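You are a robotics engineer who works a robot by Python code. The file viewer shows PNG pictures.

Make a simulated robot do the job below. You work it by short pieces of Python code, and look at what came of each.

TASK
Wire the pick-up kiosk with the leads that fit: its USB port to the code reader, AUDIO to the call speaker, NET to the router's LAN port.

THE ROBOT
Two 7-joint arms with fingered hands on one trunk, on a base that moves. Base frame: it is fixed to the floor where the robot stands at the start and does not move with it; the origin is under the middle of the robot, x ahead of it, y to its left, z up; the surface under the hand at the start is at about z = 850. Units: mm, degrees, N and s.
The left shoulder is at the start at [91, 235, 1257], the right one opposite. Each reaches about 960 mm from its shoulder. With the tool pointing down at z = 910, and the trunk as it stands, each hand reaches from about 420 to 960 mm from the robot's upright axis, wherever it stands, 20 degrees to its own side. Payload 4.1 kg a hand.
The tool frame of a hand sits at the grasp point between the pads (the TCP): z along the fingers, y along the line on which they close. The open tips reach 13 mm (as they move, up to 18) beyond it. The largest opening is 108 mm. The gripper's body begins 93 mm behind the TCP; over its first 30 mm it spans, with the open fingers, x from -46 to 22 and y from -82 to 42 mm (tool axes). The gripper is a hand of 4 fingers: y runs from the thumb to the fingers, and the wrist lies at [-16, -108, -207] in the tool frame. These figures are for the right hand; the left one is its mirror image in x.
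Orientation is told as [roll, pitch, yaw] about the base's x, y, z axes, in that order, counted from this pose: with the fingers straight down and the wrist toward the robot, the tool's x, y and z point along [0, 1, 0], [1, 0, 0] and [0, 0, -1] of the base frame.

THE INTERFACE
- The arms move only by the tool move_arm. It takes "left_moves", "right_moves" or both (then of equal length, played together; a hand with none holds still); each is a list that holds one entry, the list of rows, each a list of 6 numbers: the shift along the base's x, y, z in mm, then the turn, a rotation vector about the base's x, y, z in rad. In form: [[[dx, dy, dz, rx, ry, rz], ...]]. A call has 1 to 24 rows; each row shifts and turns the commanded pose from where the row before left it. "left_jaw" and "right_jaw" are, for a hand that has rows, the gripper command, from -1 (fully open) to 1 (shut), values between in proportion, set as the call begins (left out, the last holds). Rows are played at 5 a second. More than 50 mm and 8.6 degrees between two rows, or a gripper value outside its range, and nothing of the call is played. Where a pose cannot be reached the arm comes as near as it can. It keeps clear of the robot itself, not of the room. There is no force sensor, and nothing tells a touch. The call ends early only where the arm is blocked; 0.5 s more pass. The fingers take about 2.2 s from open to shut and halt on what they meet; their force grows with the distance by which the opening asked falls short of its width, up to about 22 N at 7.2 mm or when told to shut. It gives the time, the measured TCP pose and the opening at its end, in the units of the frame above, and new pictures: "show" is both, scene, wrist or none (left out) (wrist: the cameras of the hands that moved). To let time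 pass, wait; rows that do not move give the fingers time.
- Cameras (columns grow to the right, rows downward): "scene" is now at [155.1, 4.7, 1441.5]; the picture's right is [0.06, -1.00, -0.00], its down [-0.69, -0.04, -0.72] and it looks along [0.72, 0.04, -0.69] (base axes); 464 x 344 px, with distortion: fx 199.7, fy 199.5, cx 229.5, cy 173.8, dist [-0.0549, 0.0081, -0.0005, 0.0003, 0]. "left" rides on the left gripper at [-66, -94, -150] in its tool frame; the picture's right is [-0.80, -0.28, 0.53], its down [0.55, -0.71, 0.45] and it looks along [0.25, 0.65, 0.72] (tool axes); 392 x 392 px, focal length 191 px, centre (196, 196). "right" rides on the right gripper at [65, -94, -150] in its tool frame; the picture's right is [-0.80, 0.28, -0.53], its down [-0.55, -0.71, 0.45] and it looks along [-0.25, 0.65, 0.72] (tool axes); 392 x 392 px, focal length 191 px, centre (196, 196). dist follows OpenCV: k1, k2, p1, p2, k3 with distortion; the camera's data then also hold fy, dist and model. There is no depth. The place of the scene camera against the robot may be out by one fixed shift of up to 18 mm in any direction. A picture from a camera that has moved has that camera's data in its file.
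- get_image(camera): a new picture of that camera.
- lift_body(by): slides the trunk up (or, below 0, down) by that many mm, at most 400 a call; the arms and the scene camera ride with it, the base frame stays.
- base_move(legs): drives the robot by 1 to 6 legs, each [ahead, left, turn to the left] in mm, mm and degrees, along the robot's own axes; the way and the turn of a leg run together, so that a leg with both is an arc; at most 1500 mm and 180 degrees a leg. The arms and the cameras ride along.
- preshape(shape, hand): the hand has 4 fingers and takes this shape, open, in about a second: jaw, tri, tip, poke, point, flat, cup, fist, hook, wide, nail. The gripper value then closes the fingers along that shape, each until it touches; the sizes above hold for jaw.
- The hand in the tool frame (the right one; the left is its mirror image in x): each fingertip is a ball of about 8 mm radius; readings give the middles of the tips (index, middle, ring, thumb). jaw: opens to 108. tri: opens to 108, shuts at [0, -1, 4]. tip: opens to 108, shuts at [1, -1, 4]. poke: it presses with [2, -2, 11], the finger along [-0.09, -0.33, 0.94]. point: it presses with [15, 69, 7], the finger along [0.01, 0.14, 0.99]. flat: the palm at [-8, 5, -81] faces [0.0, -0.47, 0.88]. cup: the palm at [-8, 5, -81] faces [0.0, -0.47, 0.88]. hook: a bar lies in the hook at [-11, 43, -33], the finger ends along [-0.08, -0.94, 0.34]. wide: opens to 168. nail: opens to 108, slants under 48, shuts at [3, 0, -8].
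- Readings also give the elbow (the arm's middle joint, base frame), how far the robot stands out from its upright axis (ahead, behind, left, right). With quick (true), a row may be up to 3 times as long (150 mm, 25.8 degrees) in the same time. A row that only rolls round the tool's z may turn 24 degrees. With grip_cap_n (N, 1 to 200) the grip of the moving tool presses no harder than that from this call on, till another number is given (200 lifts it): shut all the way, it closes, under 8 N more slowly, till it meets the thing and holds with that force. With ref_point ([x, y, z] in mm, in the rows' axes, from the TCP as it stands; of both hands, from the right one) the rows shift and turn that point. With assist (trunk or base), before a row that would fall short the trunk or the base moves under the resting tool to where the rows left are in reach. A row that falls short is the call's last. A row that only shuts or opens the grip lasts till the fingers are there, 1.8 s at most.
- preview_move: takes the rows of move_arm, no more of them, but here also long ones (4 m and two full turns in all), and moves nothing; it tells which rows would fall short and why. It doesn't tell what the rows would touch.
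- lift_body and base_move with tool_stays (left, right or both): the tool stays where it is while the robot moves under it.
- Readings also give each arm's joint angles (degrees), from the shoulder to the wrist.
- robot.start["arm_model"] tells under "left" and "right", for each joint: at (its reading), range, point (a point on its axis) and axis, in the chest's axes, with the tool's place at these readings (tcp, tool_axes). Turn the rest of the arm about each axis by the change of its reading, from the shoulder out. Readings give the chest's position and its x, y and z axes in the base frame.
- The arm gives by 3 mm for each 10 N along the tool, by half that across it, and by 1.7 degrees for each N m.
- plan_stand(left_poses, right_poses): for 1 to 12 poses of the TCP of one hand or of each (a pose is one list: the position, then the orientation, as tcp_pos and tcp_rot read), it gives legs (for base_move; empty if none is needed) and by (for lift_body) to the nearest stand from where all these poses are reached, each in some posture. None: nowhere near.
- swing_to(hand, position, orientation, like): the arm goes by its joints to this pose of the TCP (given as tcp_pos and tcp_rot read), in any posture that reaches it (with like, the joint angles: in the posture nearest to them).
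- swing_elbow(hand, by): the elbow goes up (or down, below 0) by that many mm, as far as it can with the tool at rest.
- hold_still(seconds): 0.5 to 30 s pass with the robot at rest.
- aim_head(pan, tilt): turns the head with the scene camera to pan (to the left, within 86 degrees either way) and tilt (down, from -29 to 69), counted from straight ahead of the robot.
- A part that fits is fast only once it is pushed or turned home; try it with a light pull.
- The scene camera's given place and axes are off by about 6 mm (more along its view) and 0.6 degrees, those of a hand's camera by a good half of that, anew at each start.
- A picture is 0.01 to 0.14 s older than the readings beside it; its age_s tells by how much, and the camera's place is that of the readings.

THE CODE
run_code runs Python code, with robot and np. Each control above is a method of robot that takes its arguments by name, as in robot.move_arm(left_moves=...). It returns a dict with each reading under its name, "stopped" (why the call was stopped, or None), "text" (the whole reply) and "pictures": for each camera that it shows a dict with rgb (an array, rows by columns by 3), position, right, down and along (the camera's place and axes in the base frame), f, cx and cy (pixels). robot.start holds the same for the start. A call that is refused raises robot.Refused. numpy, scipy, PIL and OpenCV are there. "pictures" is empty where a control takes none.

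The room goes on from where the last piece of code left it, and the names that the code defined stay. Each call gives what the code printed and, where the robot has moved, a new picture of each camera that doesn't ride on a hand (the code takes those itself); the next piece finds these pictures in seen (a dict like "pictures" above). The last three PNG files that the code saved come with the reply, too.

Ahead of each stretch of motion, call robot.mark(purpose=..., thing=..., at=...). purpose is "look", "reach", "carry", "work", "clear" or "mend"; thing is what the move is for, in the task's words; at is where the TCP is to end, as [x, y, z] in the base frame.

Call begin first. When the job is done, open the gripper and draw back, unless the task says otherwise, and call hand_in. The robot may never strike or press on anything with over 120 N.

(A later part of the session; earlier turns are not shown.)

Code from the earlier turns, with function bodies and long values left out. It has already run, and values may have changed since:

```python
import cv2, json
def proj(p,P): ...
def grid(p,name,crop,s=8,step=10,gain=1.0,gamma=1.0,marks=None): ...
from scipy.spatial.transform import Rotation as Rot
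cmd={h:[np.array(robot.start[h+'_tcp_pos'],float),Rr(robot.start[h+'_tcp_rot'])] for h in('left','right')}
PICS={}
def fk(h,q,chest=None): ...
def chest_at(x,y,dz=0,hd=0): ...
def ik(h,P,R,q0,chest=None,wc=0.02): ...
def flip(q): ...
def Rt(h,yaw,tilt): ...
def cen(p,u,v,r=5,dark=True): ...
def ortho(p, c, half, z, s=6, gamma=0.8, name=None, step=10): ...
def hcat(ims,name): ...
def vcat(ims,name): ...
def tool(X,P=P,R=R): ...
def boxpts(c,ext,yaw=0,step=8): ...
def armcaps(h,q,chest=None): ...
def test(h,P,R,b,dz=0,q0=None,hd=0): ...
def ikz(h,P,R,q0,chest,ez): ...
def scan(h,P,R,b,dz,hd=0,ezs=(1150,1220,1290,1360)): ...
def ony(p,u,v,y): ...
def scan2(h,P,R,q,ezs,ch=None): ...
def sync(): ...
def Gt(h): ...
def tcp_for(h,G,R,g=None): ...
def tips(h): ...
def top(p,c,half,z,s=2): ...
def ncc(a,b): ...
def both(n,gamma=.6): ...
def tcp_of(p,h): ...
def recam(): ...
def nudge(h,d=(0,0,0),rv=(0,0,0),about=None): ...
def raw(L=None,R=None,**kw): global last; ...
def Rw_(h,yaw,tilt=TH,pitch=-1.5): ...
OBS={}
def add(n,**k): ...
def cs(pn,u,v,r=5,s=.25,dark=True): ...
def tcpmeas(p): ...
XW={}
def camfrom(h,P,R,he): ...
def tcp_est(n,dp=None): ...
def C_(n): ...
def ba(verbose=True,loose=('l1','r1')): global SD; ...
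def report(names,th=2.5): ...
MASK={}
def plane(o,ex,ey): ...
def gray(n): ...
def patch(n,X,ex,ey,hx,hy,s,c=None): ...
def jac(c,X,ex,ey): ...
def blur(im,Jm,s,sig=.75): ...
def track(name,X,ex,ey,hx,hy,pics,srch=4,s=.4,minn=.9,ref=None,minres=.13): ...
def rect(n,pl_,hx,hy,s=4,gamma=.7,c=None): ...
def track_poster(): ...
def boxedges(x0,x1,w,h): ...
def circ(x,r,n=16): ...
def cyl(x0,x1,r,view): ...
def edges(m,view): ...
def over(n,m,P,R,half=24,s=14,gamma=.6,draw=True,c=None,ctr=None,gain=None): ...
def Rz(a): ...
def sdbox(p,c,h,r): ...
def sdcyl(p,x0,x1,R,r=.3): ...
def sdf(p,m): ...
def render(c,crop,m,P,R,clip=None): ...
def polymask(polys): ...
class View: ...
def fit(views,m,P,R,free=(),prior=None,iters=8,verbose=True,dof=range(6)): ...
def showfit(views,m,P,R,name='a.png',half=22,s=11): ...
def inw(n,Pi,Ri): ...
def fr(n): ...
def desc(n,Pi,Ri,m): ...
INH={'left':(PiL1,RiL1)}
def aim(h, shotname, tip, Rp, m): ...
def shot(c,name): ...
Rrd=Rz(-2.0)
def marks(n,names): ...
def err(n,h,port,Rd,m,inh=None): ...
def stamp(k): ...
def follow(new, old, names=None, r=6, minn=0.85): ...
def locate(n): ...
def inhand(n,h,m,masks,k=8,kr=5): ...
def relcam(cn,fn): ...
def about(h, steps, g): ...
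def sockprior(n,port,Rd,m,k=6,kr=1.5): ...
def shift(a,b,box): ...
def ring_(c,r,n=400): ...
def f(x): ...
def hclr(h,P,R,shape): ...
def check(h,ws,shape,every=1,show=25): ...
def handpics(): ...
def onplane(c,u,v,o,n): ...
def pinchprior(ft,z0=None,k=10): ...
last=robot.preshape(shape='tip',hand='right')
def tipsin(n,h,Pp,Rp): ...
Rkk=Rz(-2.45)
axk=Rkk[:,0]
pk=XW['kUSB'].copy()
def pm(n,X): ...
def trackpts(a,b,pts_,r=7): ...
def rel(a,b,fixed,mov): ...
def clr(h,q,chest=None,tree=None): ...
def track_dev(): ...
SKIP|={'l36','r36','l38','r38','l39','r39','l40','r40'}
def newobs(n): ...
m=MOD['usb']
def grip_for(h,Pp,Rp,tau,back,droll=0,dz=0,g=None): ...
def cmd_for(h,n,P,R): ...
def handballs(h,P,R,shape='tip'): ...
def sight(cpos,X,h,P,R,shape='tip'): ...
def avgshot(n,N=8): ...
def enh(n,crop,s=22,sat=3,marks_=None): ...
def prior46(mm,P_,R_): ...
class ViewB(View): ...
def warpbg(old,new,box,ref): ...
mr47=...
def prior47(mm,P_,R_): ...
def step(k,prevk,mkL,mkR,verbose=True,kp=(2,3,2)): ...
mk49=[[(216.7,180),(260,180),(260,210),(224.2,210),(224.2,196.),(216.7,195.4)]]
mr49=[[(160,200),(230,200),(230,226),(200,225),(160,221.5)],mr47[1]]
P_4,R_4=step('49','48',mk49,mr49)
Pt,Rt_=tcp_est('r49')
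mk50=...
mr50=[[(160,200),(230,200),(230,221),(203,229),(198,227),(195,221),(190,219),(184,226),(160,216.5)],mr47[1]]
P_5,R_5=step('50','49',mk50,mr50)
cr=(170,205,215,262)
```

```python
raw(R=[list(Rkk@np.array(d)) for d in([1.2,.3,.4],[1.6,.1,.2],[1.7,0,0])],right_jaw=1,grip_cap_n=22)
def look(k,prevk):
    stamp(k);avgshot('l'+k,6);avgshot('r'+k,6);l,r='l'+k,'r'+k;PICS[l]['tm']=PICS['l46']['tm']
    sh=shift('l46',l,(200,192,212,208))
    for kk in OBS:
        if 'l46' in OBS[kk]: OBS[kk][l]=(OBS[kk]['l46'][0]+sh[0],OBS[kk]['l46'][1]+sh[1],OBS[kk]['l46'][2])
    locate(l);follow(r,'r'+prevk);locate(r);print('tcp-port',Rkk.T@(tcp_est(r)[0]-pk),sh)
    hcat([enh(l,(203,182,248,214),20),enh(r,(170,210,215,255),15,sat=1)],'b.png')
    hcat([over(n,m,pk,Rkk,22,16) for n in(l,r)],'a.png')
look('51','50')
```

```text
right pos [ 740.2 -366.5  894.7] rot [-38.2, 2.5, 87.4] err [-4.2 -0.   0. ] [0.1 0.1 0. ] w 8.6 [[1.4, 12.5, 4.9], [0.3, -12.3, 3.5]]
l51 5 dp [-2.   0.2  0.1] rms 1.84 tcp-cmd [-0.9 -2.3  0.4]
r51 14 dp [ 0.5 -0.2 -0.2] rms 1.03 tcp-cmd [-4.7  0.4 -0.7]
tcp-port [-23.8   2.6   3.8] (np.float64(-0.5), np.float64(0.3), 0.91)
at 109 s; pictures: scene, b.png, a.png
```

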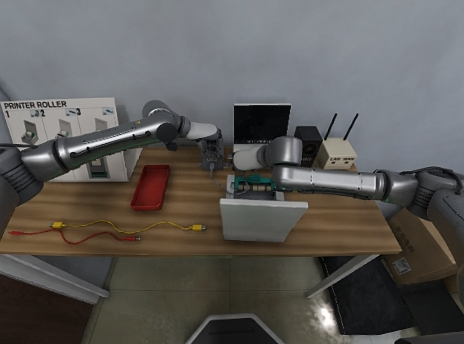

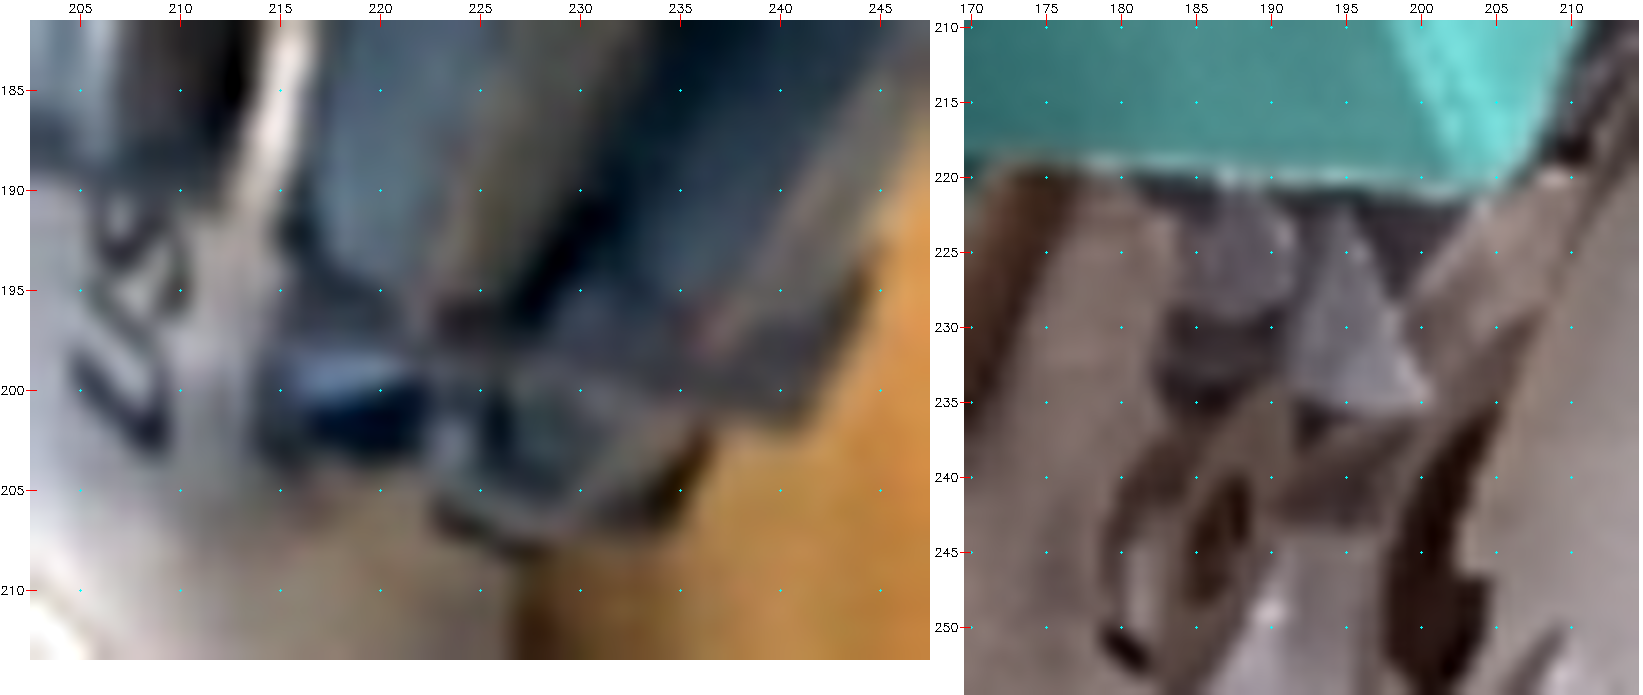

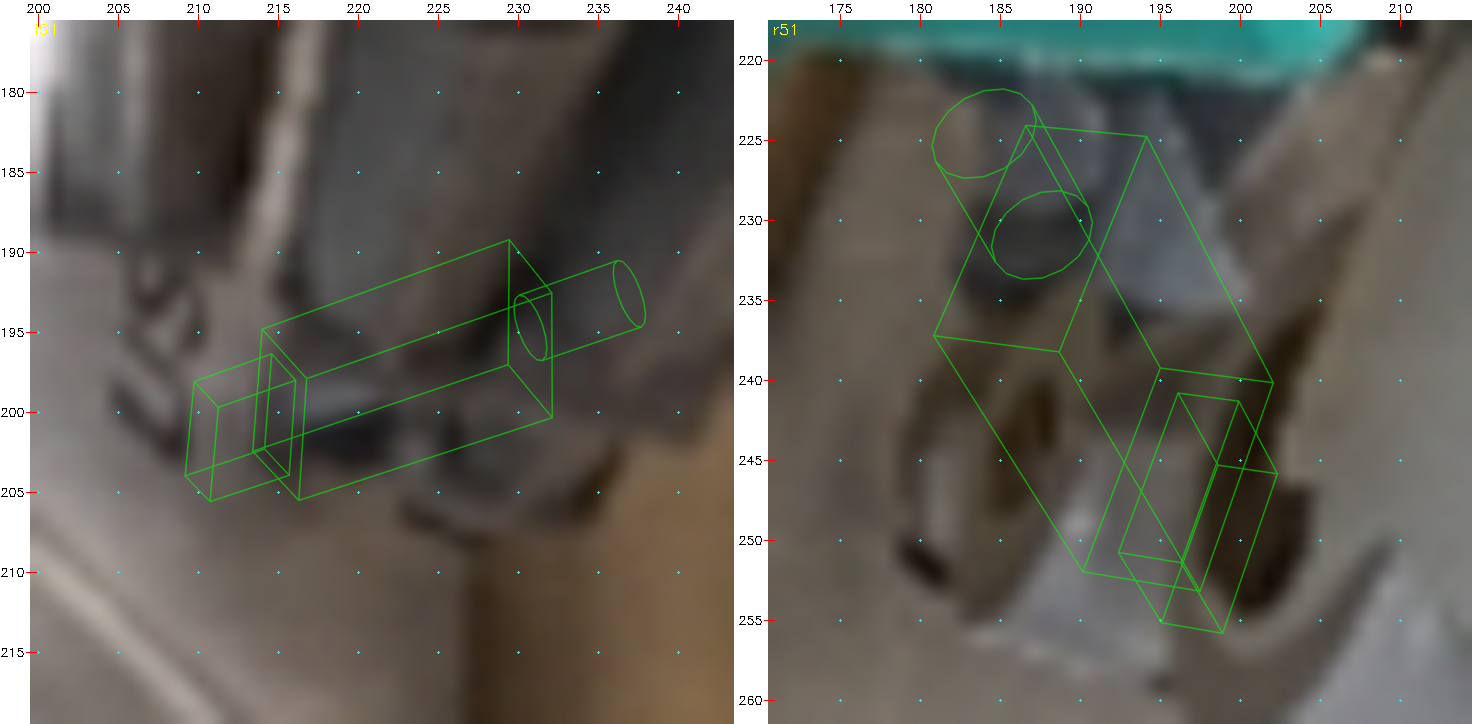

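```python
def sockfit(k,mkL,mkR,depth):
    l,r='l'+k,'r'+k
    def pri(mm,P_,R_):
        e=Rkk.T@(P_+R_[:,0]*(9-depth/2)-pk);return np.r_[e[1:]*8,Rot.from_matrix(Rkk.T@R_).as_rotvec()*57*[.8,.3,.3]]
    v=[View(l,mkL,rgb=PICS[l]['rgbf'],w=2),View(r,mkR,rgb=PICS[r]['rgbf'],w=1)]
    _,P_,R_=fit(v,m,pk+axk*(depth-9)+[0,0,.3],Rkk@Rot.from_euler('yz',[3,-2],degrees=True).as_matrix(),prior=pri,iters=14)
    print('tip-port',(Rkk.T@(P_+R_[:,0]*9-pk)).round(2),Rot.from_matrix(Rkk.T@R_).as_euler('xyz',degrees=True));tipsin(r,'right',P_,R_)
    showfit(v,m,P_,R_,half=20,s=16);return P_,R_
mk51=[[(214.4,180),(260,180),(260,210),(222,210),(222,198.3),(214.4,197.6)],[(200,180),(214.4,180),(214.4,210),(200,210)]]
mr51=[[(160,200),(230,200),(230,223),(203,227),(199,228),(196,222),(190,222),(184,225),(160,219)],[(176,246),(183,238),(189,234.5),(192,236),(201,235.5),(205,230),(230,224),(230,270),(176,270)]]
P_6,R_6=sockfit('51',mk51,mr51,5.5)
```

```text
it 5 P [758.09, -369.28, 890.81] rpy [0.5, 4.7, -4.9] {} sd [0.23, 0.12, 0.1, 0.19, 0.1, 0.1]
tip-port [ 3.6 -0.1 -0.1] [ 0.5  4.7 -2.4]
ft [[1.4, 12.5, 4.9], [0.3, -12.3, 3.5]] in plug frame [[-16.9, 13.9, -3.6], [-16.1, -10.7, -0.5]]
at 109 s; pictures: a.png
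```

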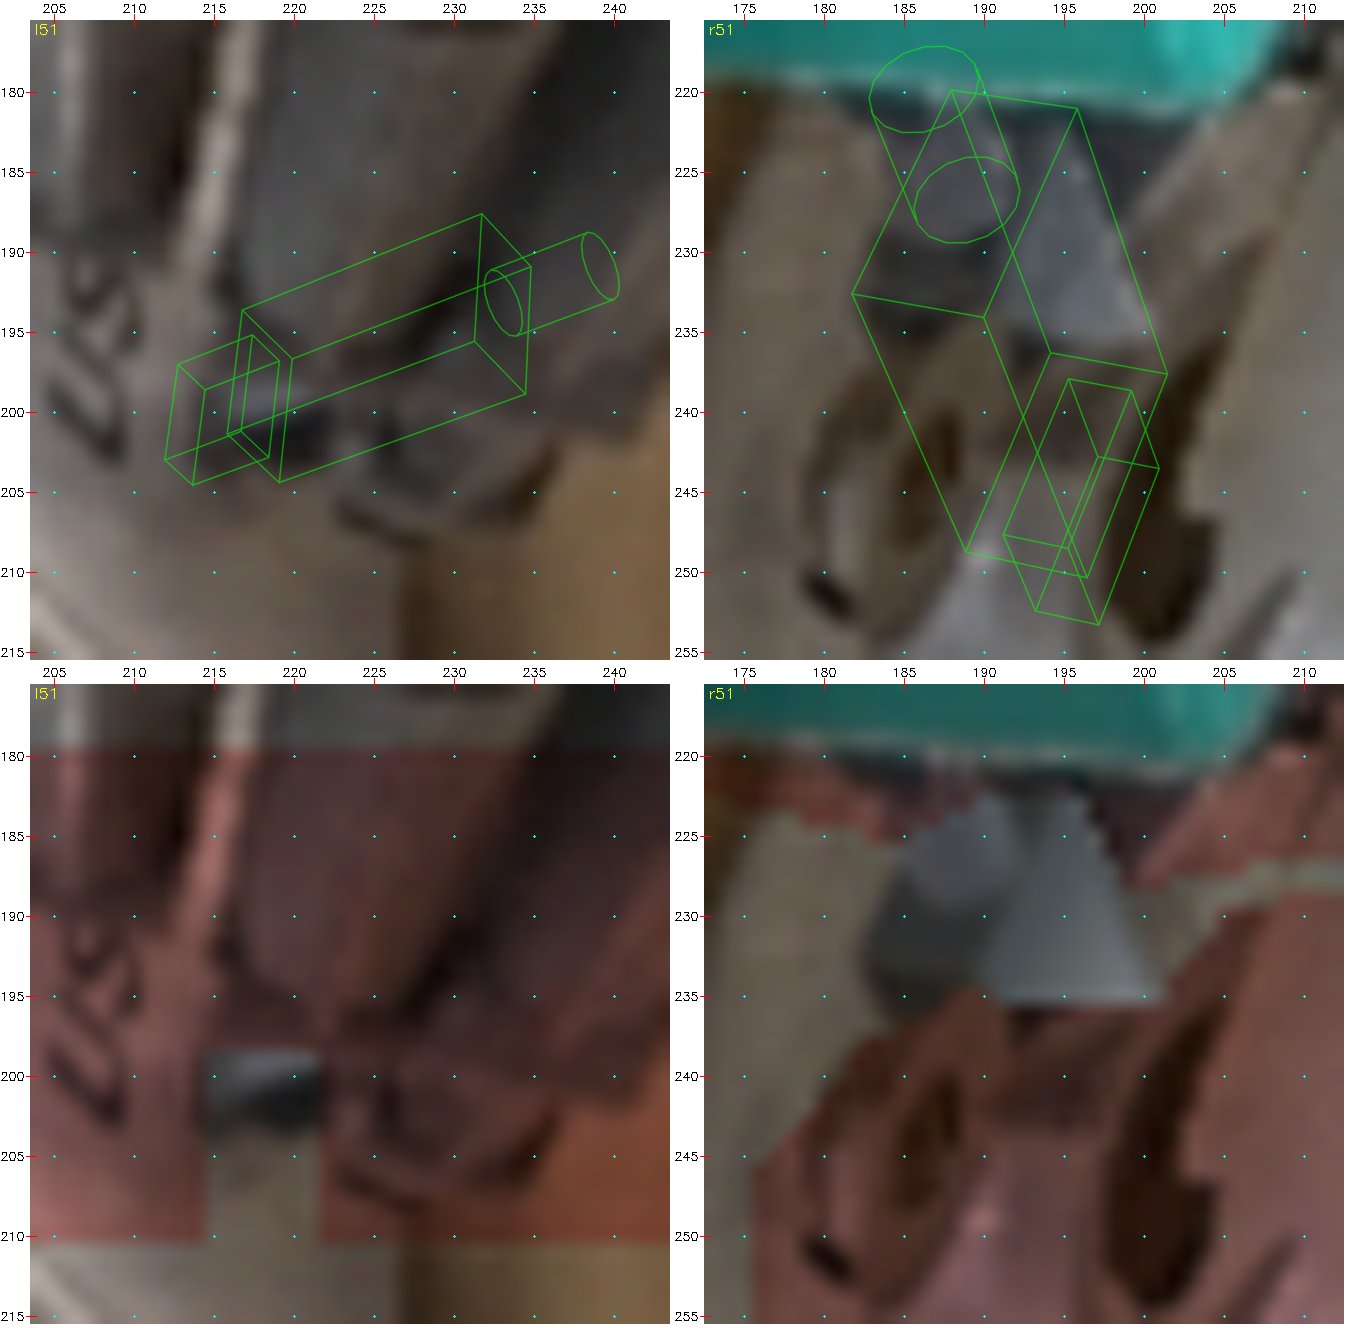

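```python
Pt,Rt_=tcp_est('r51');gm=Rt_.T@(pk-Pt)
rv=Rkk@np.array([0,-4.5,2.4])
st=[(Rkk@np.array([-1.6,0,0]),rv*.3),(Rkk@np.array([-.8,0,0]),rv*.4),(Rkk@np.array([0,0,0]),rv*.3)]
rows=about('right',st,gm);print(np.round(np.sum(rows,0),2))
Pn=cmd['right'][0]+np.sum(rows,0)[:3]+[-3,0,0];Rn=Rot.from_rotvec(np.radians(rv)).as_matrix()@cmd['right'][1]
q=ik('right',Pn,Rn,np.array(last['right_joint angles']))[0];print(hclr('right',Pn,Rn,'tip'),clr('right',q))
raw(R=rows)
look('52','51')
mr52=[[(160,200),(230,200),(230,223),(203,227),(199,228),(196,222),(190,222),(184,225),(160,219)],mr51[1]]
```

```text
[-2.8 -0.9 -1.9 -0.  -0.1  0. ]
{'kiosk': (14, 3), 'speaker': (151, 5), 'reader': (57, 1), 'router': (269, 5), 'roller': (184, 15), 'printer': (11, 12), 'lid': (88, 15)} [179, 25, 23, 88, 140, 81]
right pos [ 739.5 -367.1  893.5] rot [-42.6, 2.5, 89.7] err [-2.2  0.3  0.7] [0.2 0.2 0.1] w 8.6 [[1.4, 12.5, 4.9], [0.3, -12.3, 3.5]]
l52 5 dp [-1.4  0.3  0. ] rms 1.81 tcp-cmd [-0.4 -2.1  0.4]
r52 13 dp [ 0.1 -0.6 -1.1] rms 1.19 tcp-cmd [-2.5 -0.2 -0.5]
tcp-port [-24.3   1.2   2.1] (np.float64(-0.2), np.float64(0.1), 0.95)
at 110 s; pictures: scene, b.png, a.png
```

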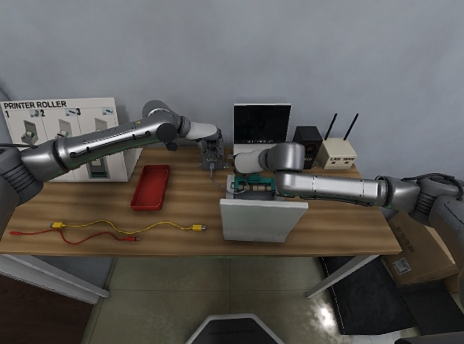

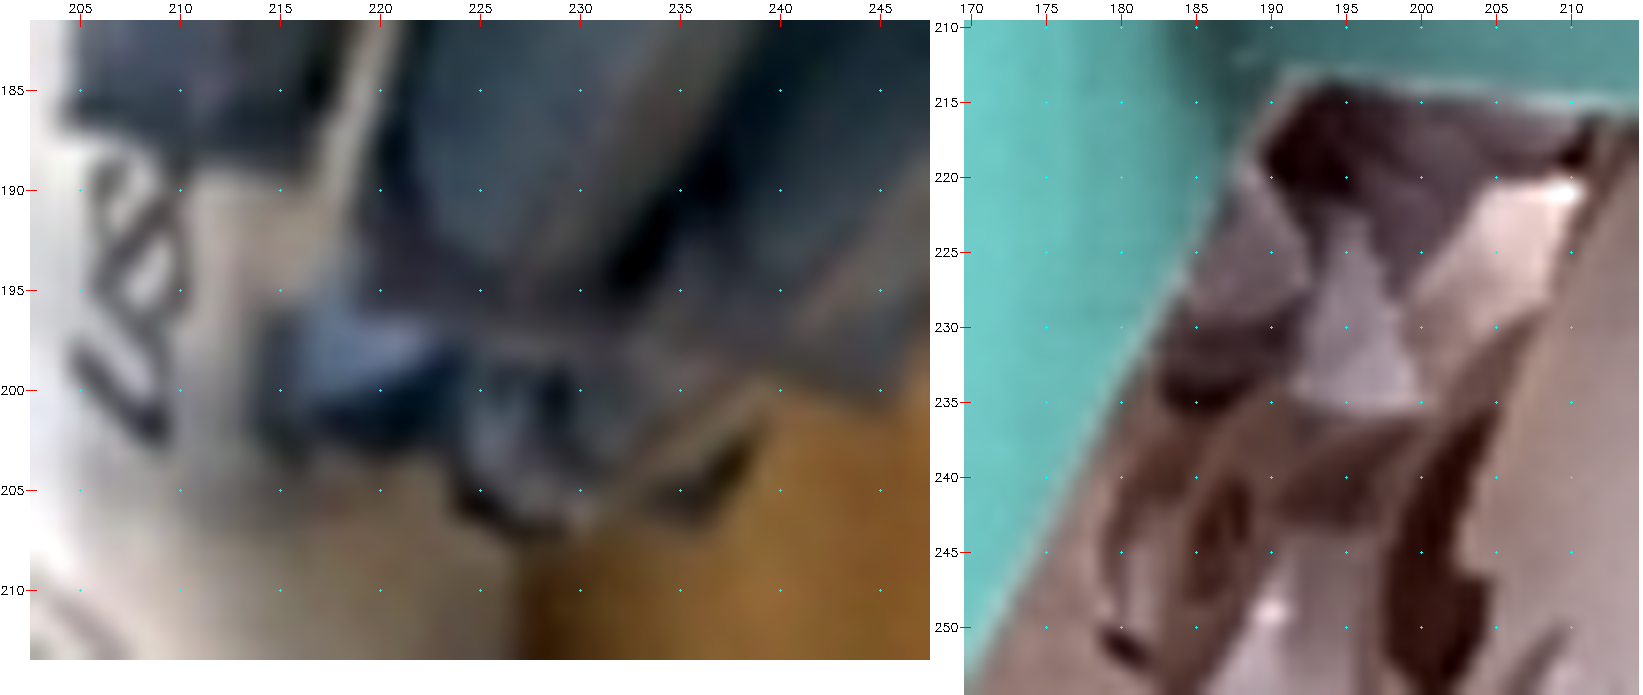

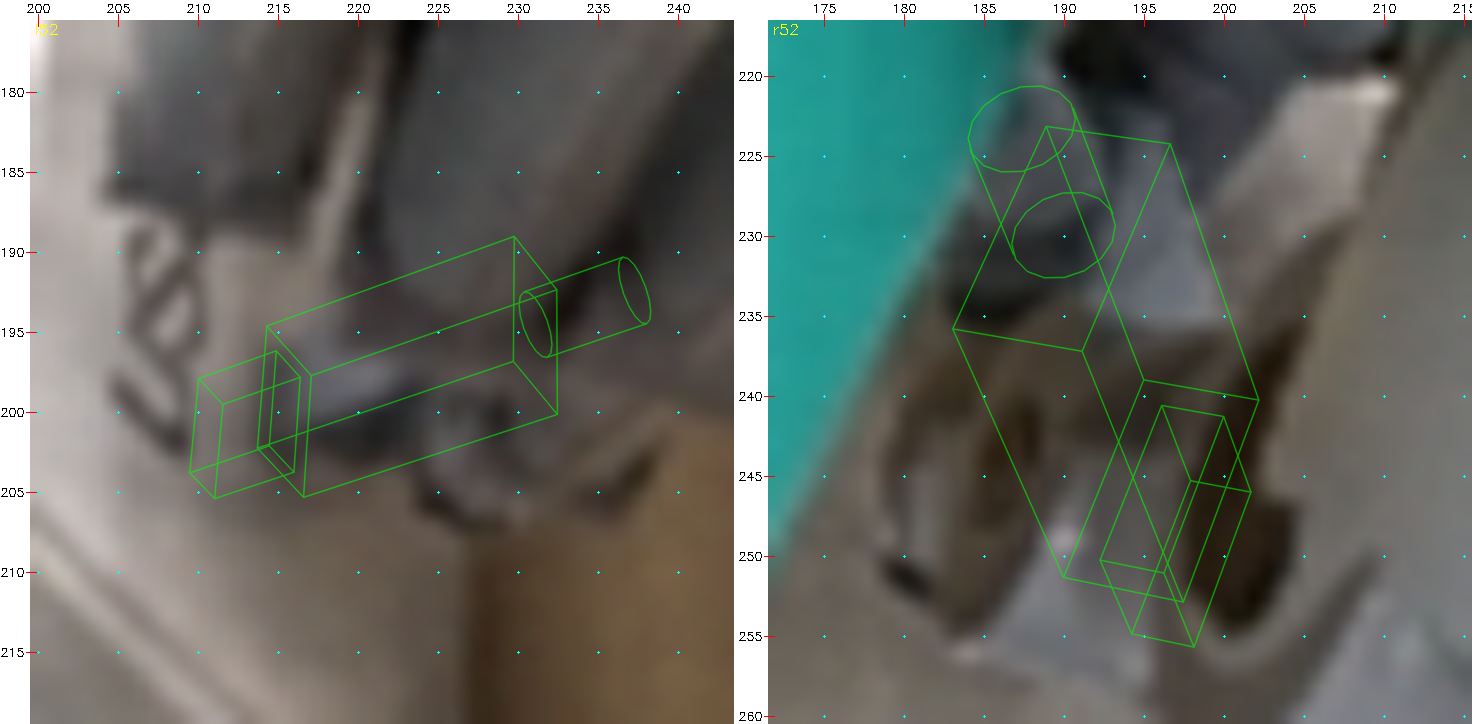

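```python
mk52=[[(218.6,180),(260,180),(260,210),(223.2,210),(223.2,197),(218.6,196)],[(200,180),(214.6,180),(214.6,210),(200,210)]]
mr52=[[(160,200),(230,200),(230,221),(203,225),(199,227),(197,222),(192,222),(189,220),(182,233),(175,245),(160,245)],mr51[1]]
P_7,R_7=sockfit('52',mk52,mr52,4.5)
print([ (n,np.round(tcp_est(n)[0]-PICS[n]['cmd'][0],1)) for n in PICS if n[0]=='l' and 'cmd' in PICS[n] and n[1:].isdigit() and 12<=int(n[1:])<=25])
print([ (n,np.round(Rrd.T@(tcp_est(n)[0]-XW['rUSB']),1),np.round(Rrd.T@(PICS[n]['cmd'][0]-XW['rUSB']),1)) for n in PICS if n[0]=='l' and 'cmd' in PICS[n] and n[1:].isdigit() and 12<=int(n[1:])<=25])
```

```text
it 13 P [758.34, -369.69, 890.46] rpy [1.2, 0.9, -2.1] {} sd [0.14, 0.09, 0.09, 0.17, 0.08, 0.08]
tip-port [ 3.9 -0.1  0.2] [1.2 0.9 0.4]
ft [[1.4, 12.5, 4.9], [0.3, -12.3, 3.5]] in plug frame [[-17.3, 13.8, -3.8], [-16.7, -10.9, -0.4]]
[('l12', array([-0. , -4. , -1.4])), ('l13', array([ 0.3, -3.7, -1.2])), ('l14', array([-1.6, -2.8, -0.3])), ('l15', array([-4.5, -2.8,  0.4])), ('l16', array([-1.5, -3.5, -0.5])), ('l17', array([-4. , -3.1, -0.2])), ('l18', array([-2.9, -3. , -0.5])), ('l19', array([-3.9, -2.6, -0.1])), ('l20', array([-4.5, -2.2, -0.1])), ('l21', array([ 0. , -1.8, -0.8])), ('l22', array([ 1.2, -2.1, -1.2])), ('l23', array([-0.5, -1.5, -0.5])), ('l24', array([-0.8, -2. , -1.8])), ('l25', array([ 0.6, -2.6, -1.6]))]
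[('l12', array([-26.8,  -2.9,  -4.2]), array([-27. ,   1.1,  -2.9])), ('l13', array([-26.6,   1. ,  -2.8]), array([-27. ,   4.7,  -1.7])), ('l14', array([-21.8,   1.9,  -2. ]), array([-20.4,   4.7,  -1.7])), ('l15', array([-20.7,   1.7,  -2.1]), array([-16.4,   4.7,  -2.5])), ('l16', array([-16.5,   1.1,  -1.2]), array([-15.1,   4.7,  -0.7])), ('l17', array([-13.9,   1.5,  -0.9]), array([-10. ,   4.7,  -0.7])), ('l18', array([-11.3,   1.6,  -1.1]), array([-8.5,  4.7, -0.7])), ('l19', array([-10.7,   1.9,  -0.7]), array([-6.9,  4.7, -0.7])), ('l20', array([-10.1,   2.3,  -0.8]), array([-5.7,  4.7, -0.7])), ('l21', array([-12.8,   2.9,  -1.5]), array([-12.9,   4.7,  -0.7])), ('l22', array([-13.2,   2.6,  -1.9]), array([-14.4,   4.7,  -0.7])), ('l23', array([-55.4,  43.4,  83.8]), array([-55. ,  44.9,  84.2])), ('l24', array([-55.7,  42.9,  82.5]), array([-55. ,  44.9,  84.2])), ('l25', array([-54.2,  42.3,  82.6]), array([-55. ,  44.9,  84.2]))]
at 110 s; pictures: a.png
```

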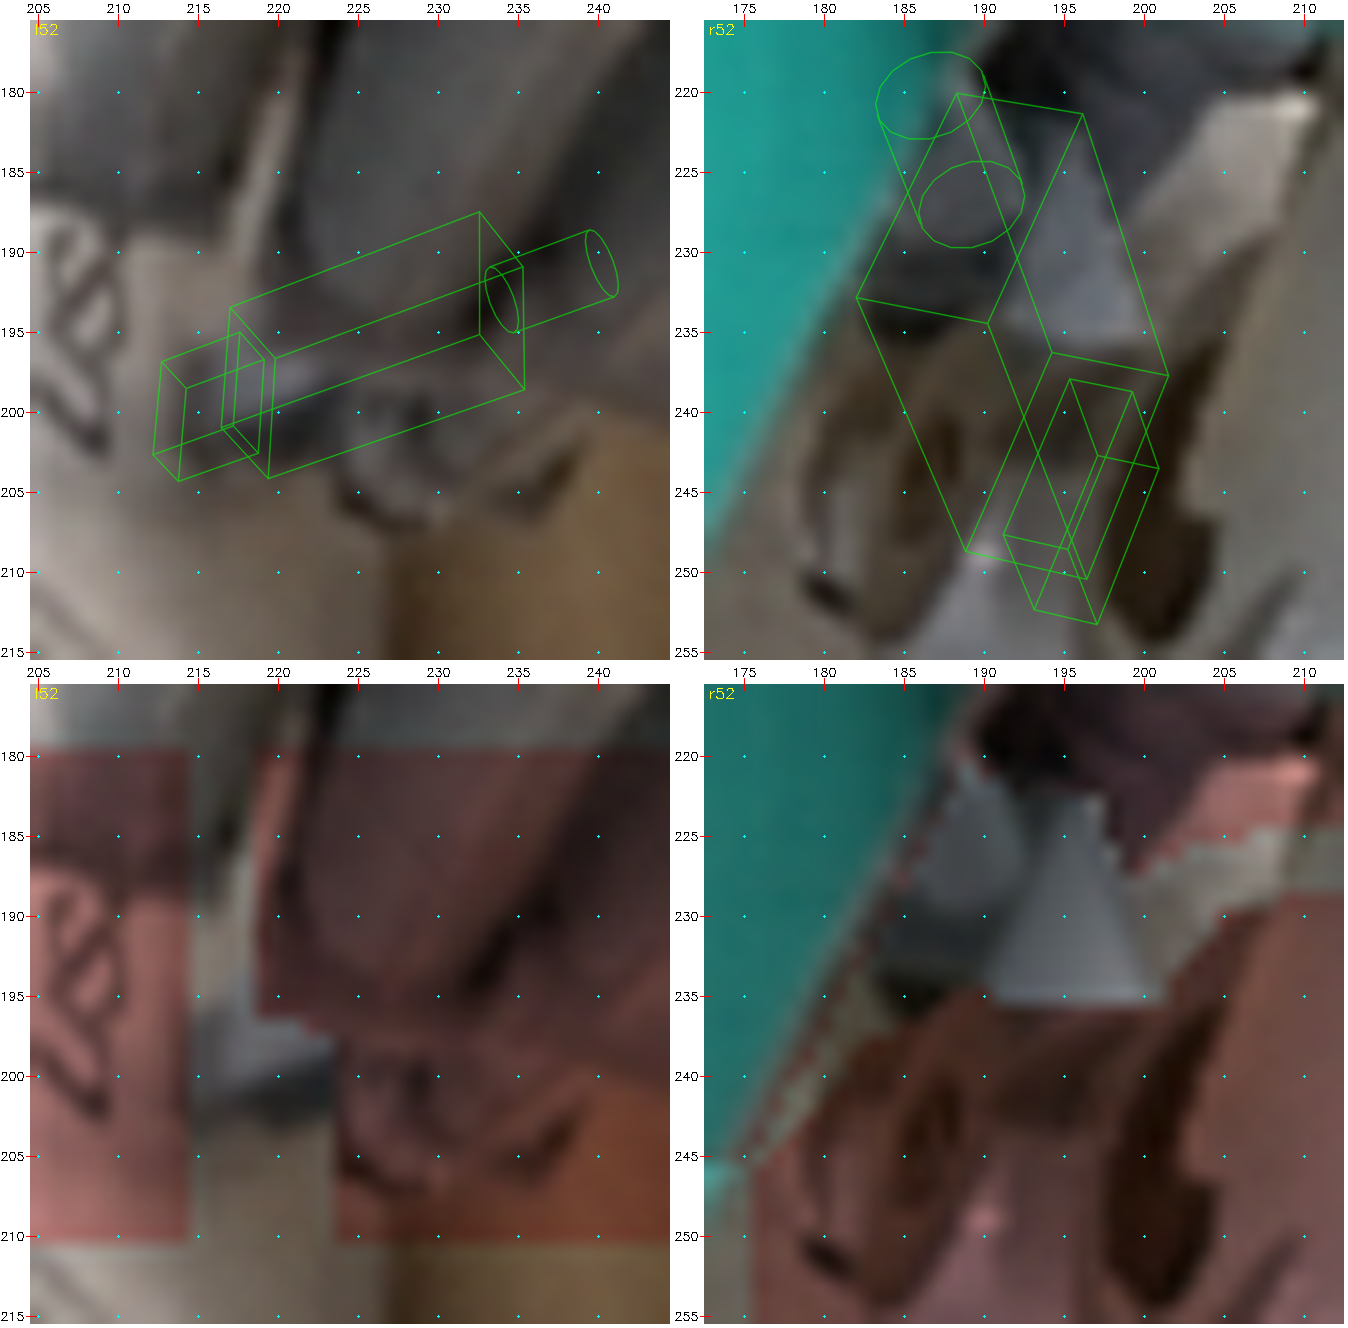

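```python
raw(R=[list(Rkk@np.array(d)) for d in([1.2,0,-.2],[1.3,0,-.2],[1.3,0,0])])
look('53','52')
```

```text
right pos [ 740.6 -368.4  891.9] rot [-42.5, 2.4, 89.7] err [-4.9 -0.9 -0.5] [0.3 0.3 0.1] w 8.8 [[1.4, 12.5, 4.9], [0.0, -14.4, 2.4]]
l53 5 dp [-1.8  0.   0.4] rms 1.76 tcp-cmd [-0.8 -2.4  0.7]
r53 13 dp [ 0.5 -0.2  0.2] rms 1.52 tcp-cmd [-5.6 -0.3 -0.2]
tcp-port [-23.6   0.9   2.1] (np.float64(-0.3), np.float64(0.5), 0.94)
at 112 s; pictures: scene, b.png, a.png
```

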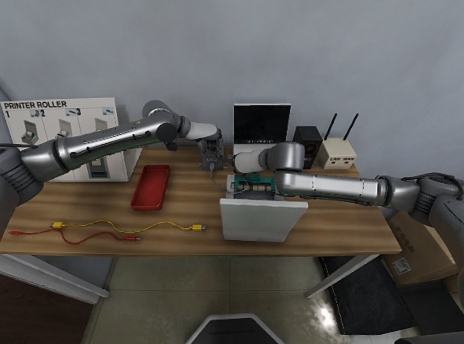

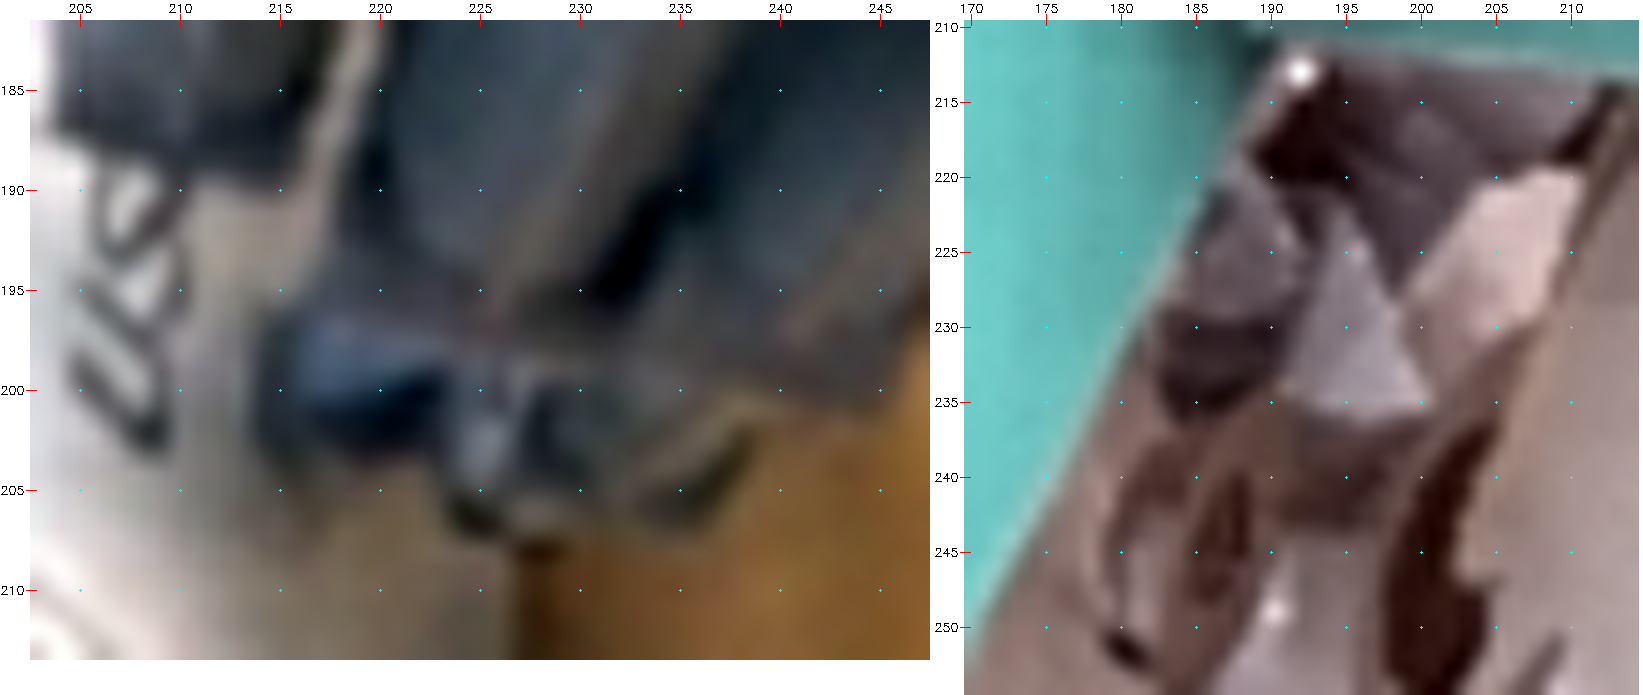

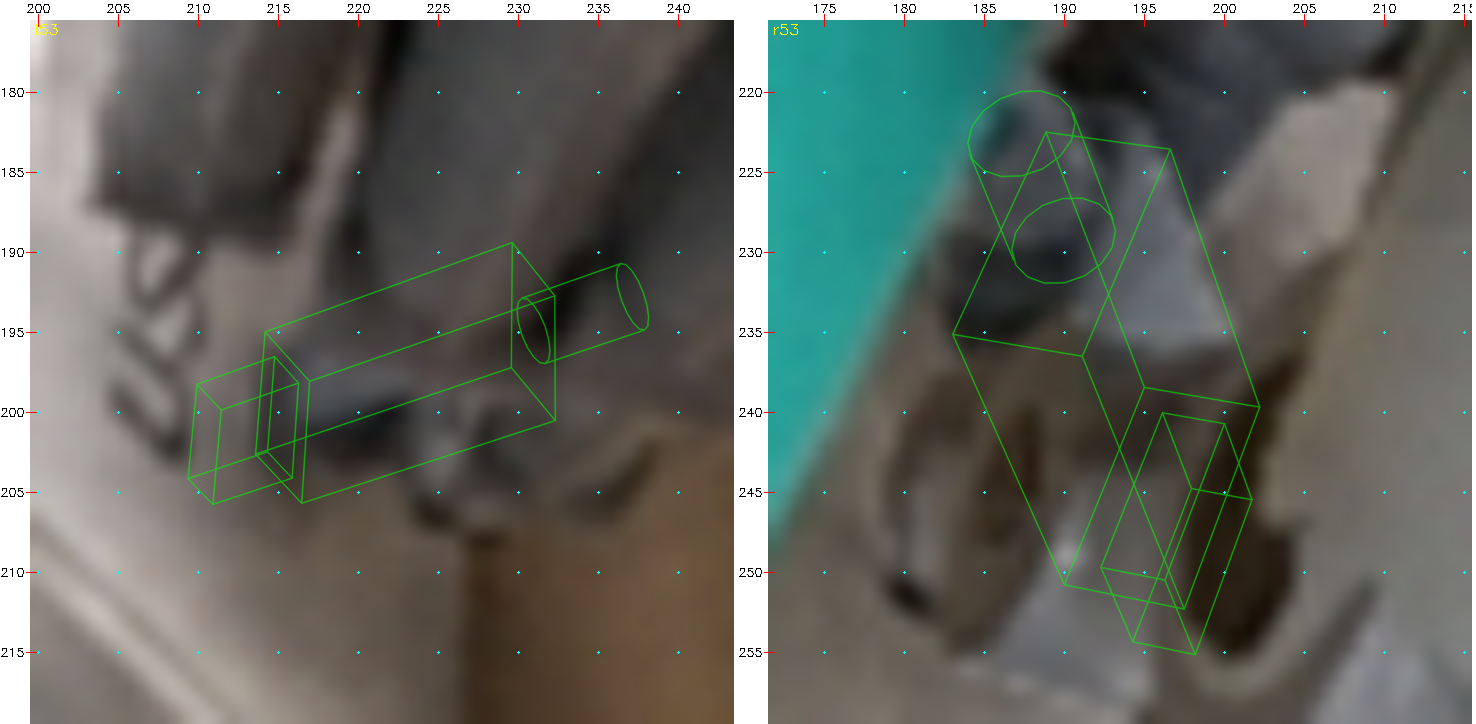

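```python
print([n for n in PICS])
ims=[]
for n in PICS:
    if PICS[n].get('cam')=='right' and n[1:].isdigit() and 4<=int(n[1:])<=35 and n not in SKIP:
        im=grid(PICS[n],None,(160,205,230,275),4,10,gain=1.6,gamma=.9);cv2.putText(im,n,(34,34),0,.5,(255,255,0),1);ims.append(im)
vcat([hcat(ims[i:i+6],None) for i in range(0,len(ims),6)],'a.png')
ims=[]
for n in PICS:
    if PICS[n].get('cam')=='left' and n[1:].isdigit() and 4<=int(n[1:])<=35 and n not in SKIP:
        im=grid(PICS[n],None,(165,195,235,265),4,10,gain=1.6,gamma=.9);cv2.putText(im,n,(34,34),0,.5,(255,255,0),1);ims.append(im)
vcat([hcat(ims[i:i+6],None) for i in range(0,len(ims),6)],'b.png')
```

```text
['k0', 'k1', 'r0', 'l0', 's1', 'l1', 'r1', 's2', 's3', 's4', 'l2', 'r2', 'l3', 'r3', 'l4', 'r4', 'l5', 'r5', 'r6', 'l7', 'r7', 'l8', 'r8', 'l9', 'r9', 'l10', 'r10', 'l11', 'r11', 'l12', 'r12', 'l13', 'r13', 'l14', 'r14', 'l14b', 'r14b', 'l15', 'r15', 'l16', 'r16', 'l17', 'r17', 'l18', 'r18', 'l19', 'r19', 'l20', 'r20', 'l21', 'r21', 'l22', 'r22', 'l23', 'r23', 'l24', 'r24', 'l25', 'r25', 'l26', 'r26', 'r27', 'r28', 'r29', 'r30', 'r31', 'l32', 'r32', 'l33', 'r33', 'l34', 'r34', 'l35', 'r35', 's36', 'l36', 'r36', 'l37', 'r37', 'l38', 'r38', 's38', 'l39', 'r39', 'l40', 'r40', 'l41', 'r41', 's41', 'l42', 'r42', 'l43', 'r43', 'l44', 'r44', 'l45', 'r45', 'l46', 'r46', 'l47', 'r47', 'l48', 'r48', 'l49', 'r49', 'l50', 'r50', 'l51', 'r51', 'l52', 'r52', 'l53', 'r53']
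at 112 s; pictures: a.png, b.png
```

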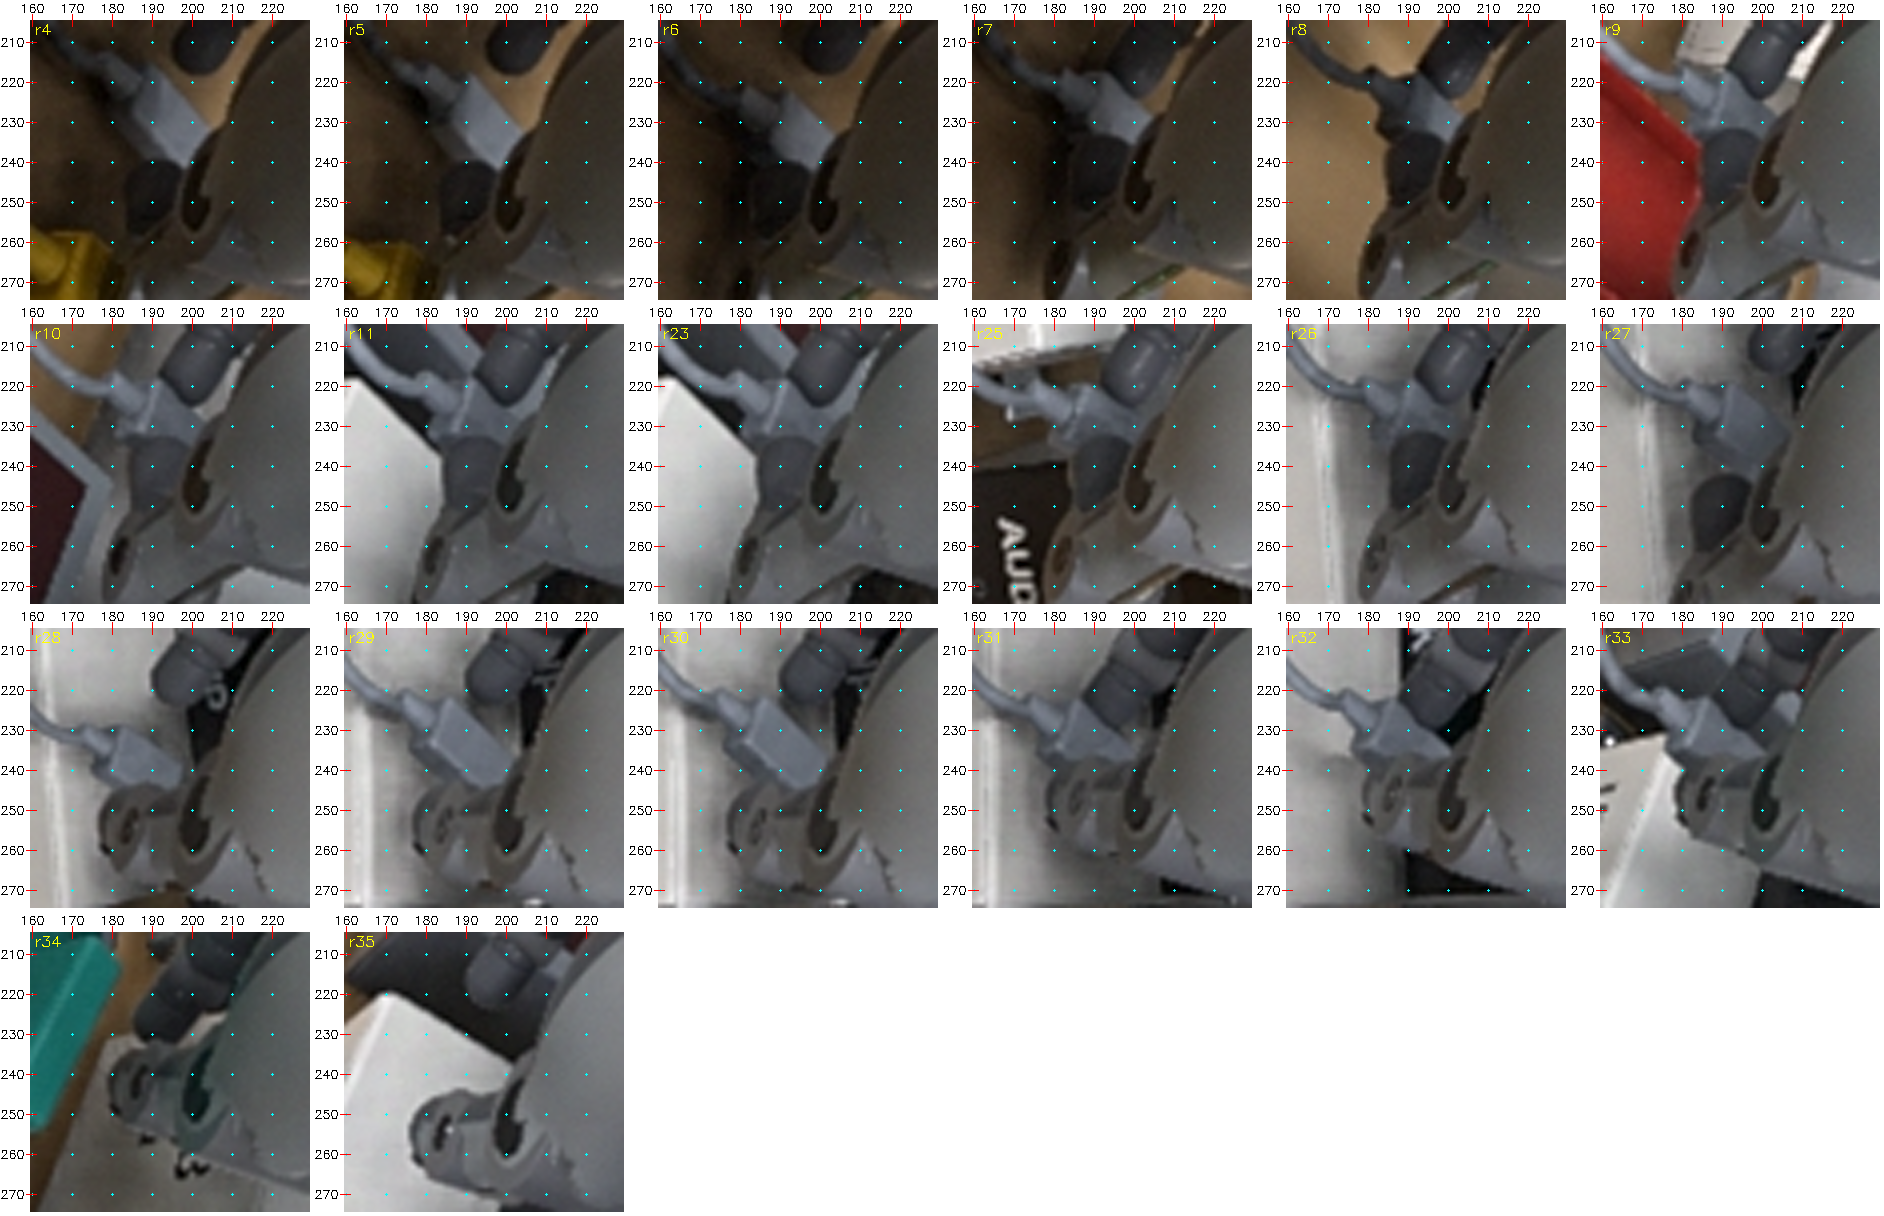

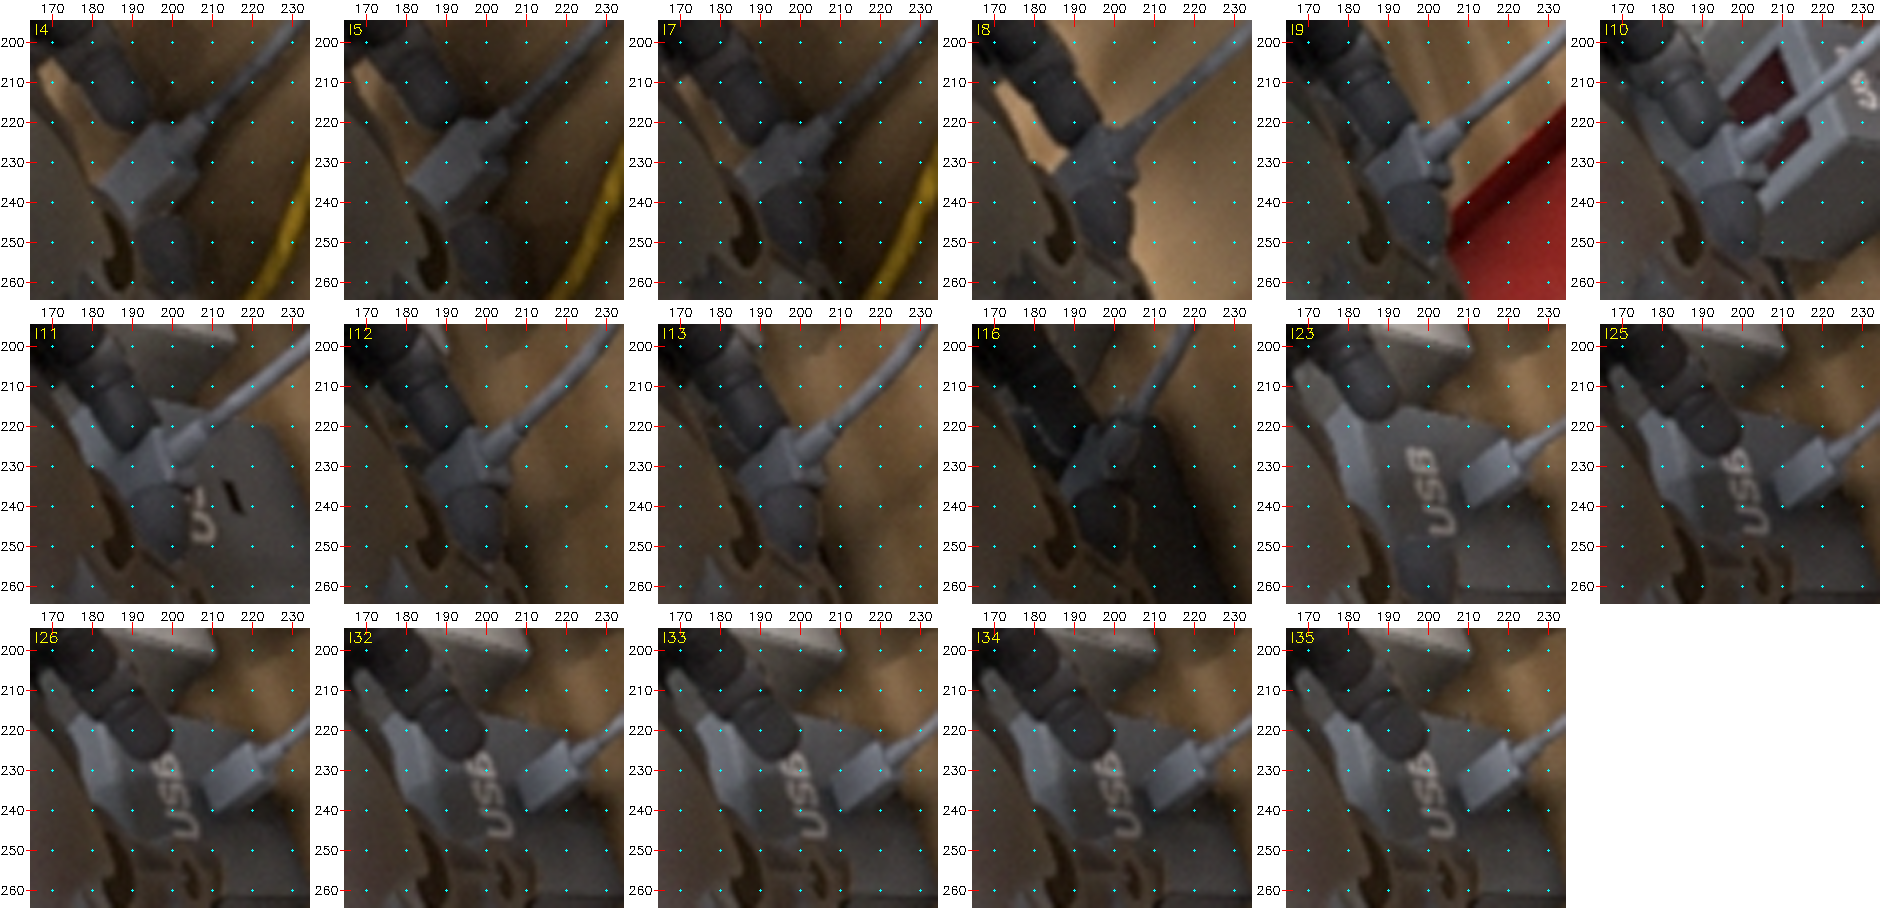

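```python
ims=[]
def zoom(n,X,half=14,s=14,gain=None):
    c=C_(n);u=proj(c,X)[0]
    if (X-c['position'])@c['along']<20 or u.min()<half or u.max()>392-half: return None
    u=u.round().astype(int);cr=(u[0]-half,u[1]-half,u[0]+half,u[1]+half)
    g=gain or min(3,235/np.percentile(c['rgb'][cr[1]:cr[3],cr[0]:cr[2]],99))
    im=grid(c,None,cr,s,5,gain=g,gamma=.9);cv2.putText(im,n+' %d'%np.linalg.norm(X-c['position']),(34,34),0,.5,(255,255,0),1);return im
for n in('r12','r13','r14','r16','r18','r21'): ims.append(zoom(n,XW['rUSB']+[-8,0,0],14,10))
ims=[i for i in ims if i is not None]
b=[]
for n in('l2','l3','l4'):
    P,R=inw('l7',*INH['left']) if False else (None,None)
for n,X in(('l2',None),):pass
PL7=tcp_est('l7')[0];PR7=tcp_est('r7')[0];print(PL7,PR7)
for n in('l1','l2','l3','r2','r3'):
    for X in(np.array([PL7[0],PL7[1]+22,857]),np.array([PR7[0],PR7[1]-22,857])):
        z=zoom(n,X,18,9)
        if z is not None and np.linalg.norm(X-C_(n)['position'])<400:b.append(z)
vcat([hcat(ims,None)]+[hcat(b[i:i+5],None) for i in range(0,len(b),5)],'a.png')
c=[]
for n in handpics():
    if n[1:].isdigit() and int(n[1:])<=45:
        X=XW['kUSB']
        if np.linalg.norm(X-C_(n)['position'])<300:
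            u=proj(C_(n),X)[0]
            if 0<u[0]<391 and 0<u[1]<391 and not MASK[PICS[n]['cam']][int(u[1]),int(u[0])]:
                z=zoom(n,X,10,13)
                if z is not None:c.append(z)
vcat([hcat(c[i:i+6],None) for i in range(0,len(c),6)],'b.png')
```

```text
[584.4 178.  852.2] [ 589.3 -205.   852.6]
at 112 s; pictures: a.png, b.png
```

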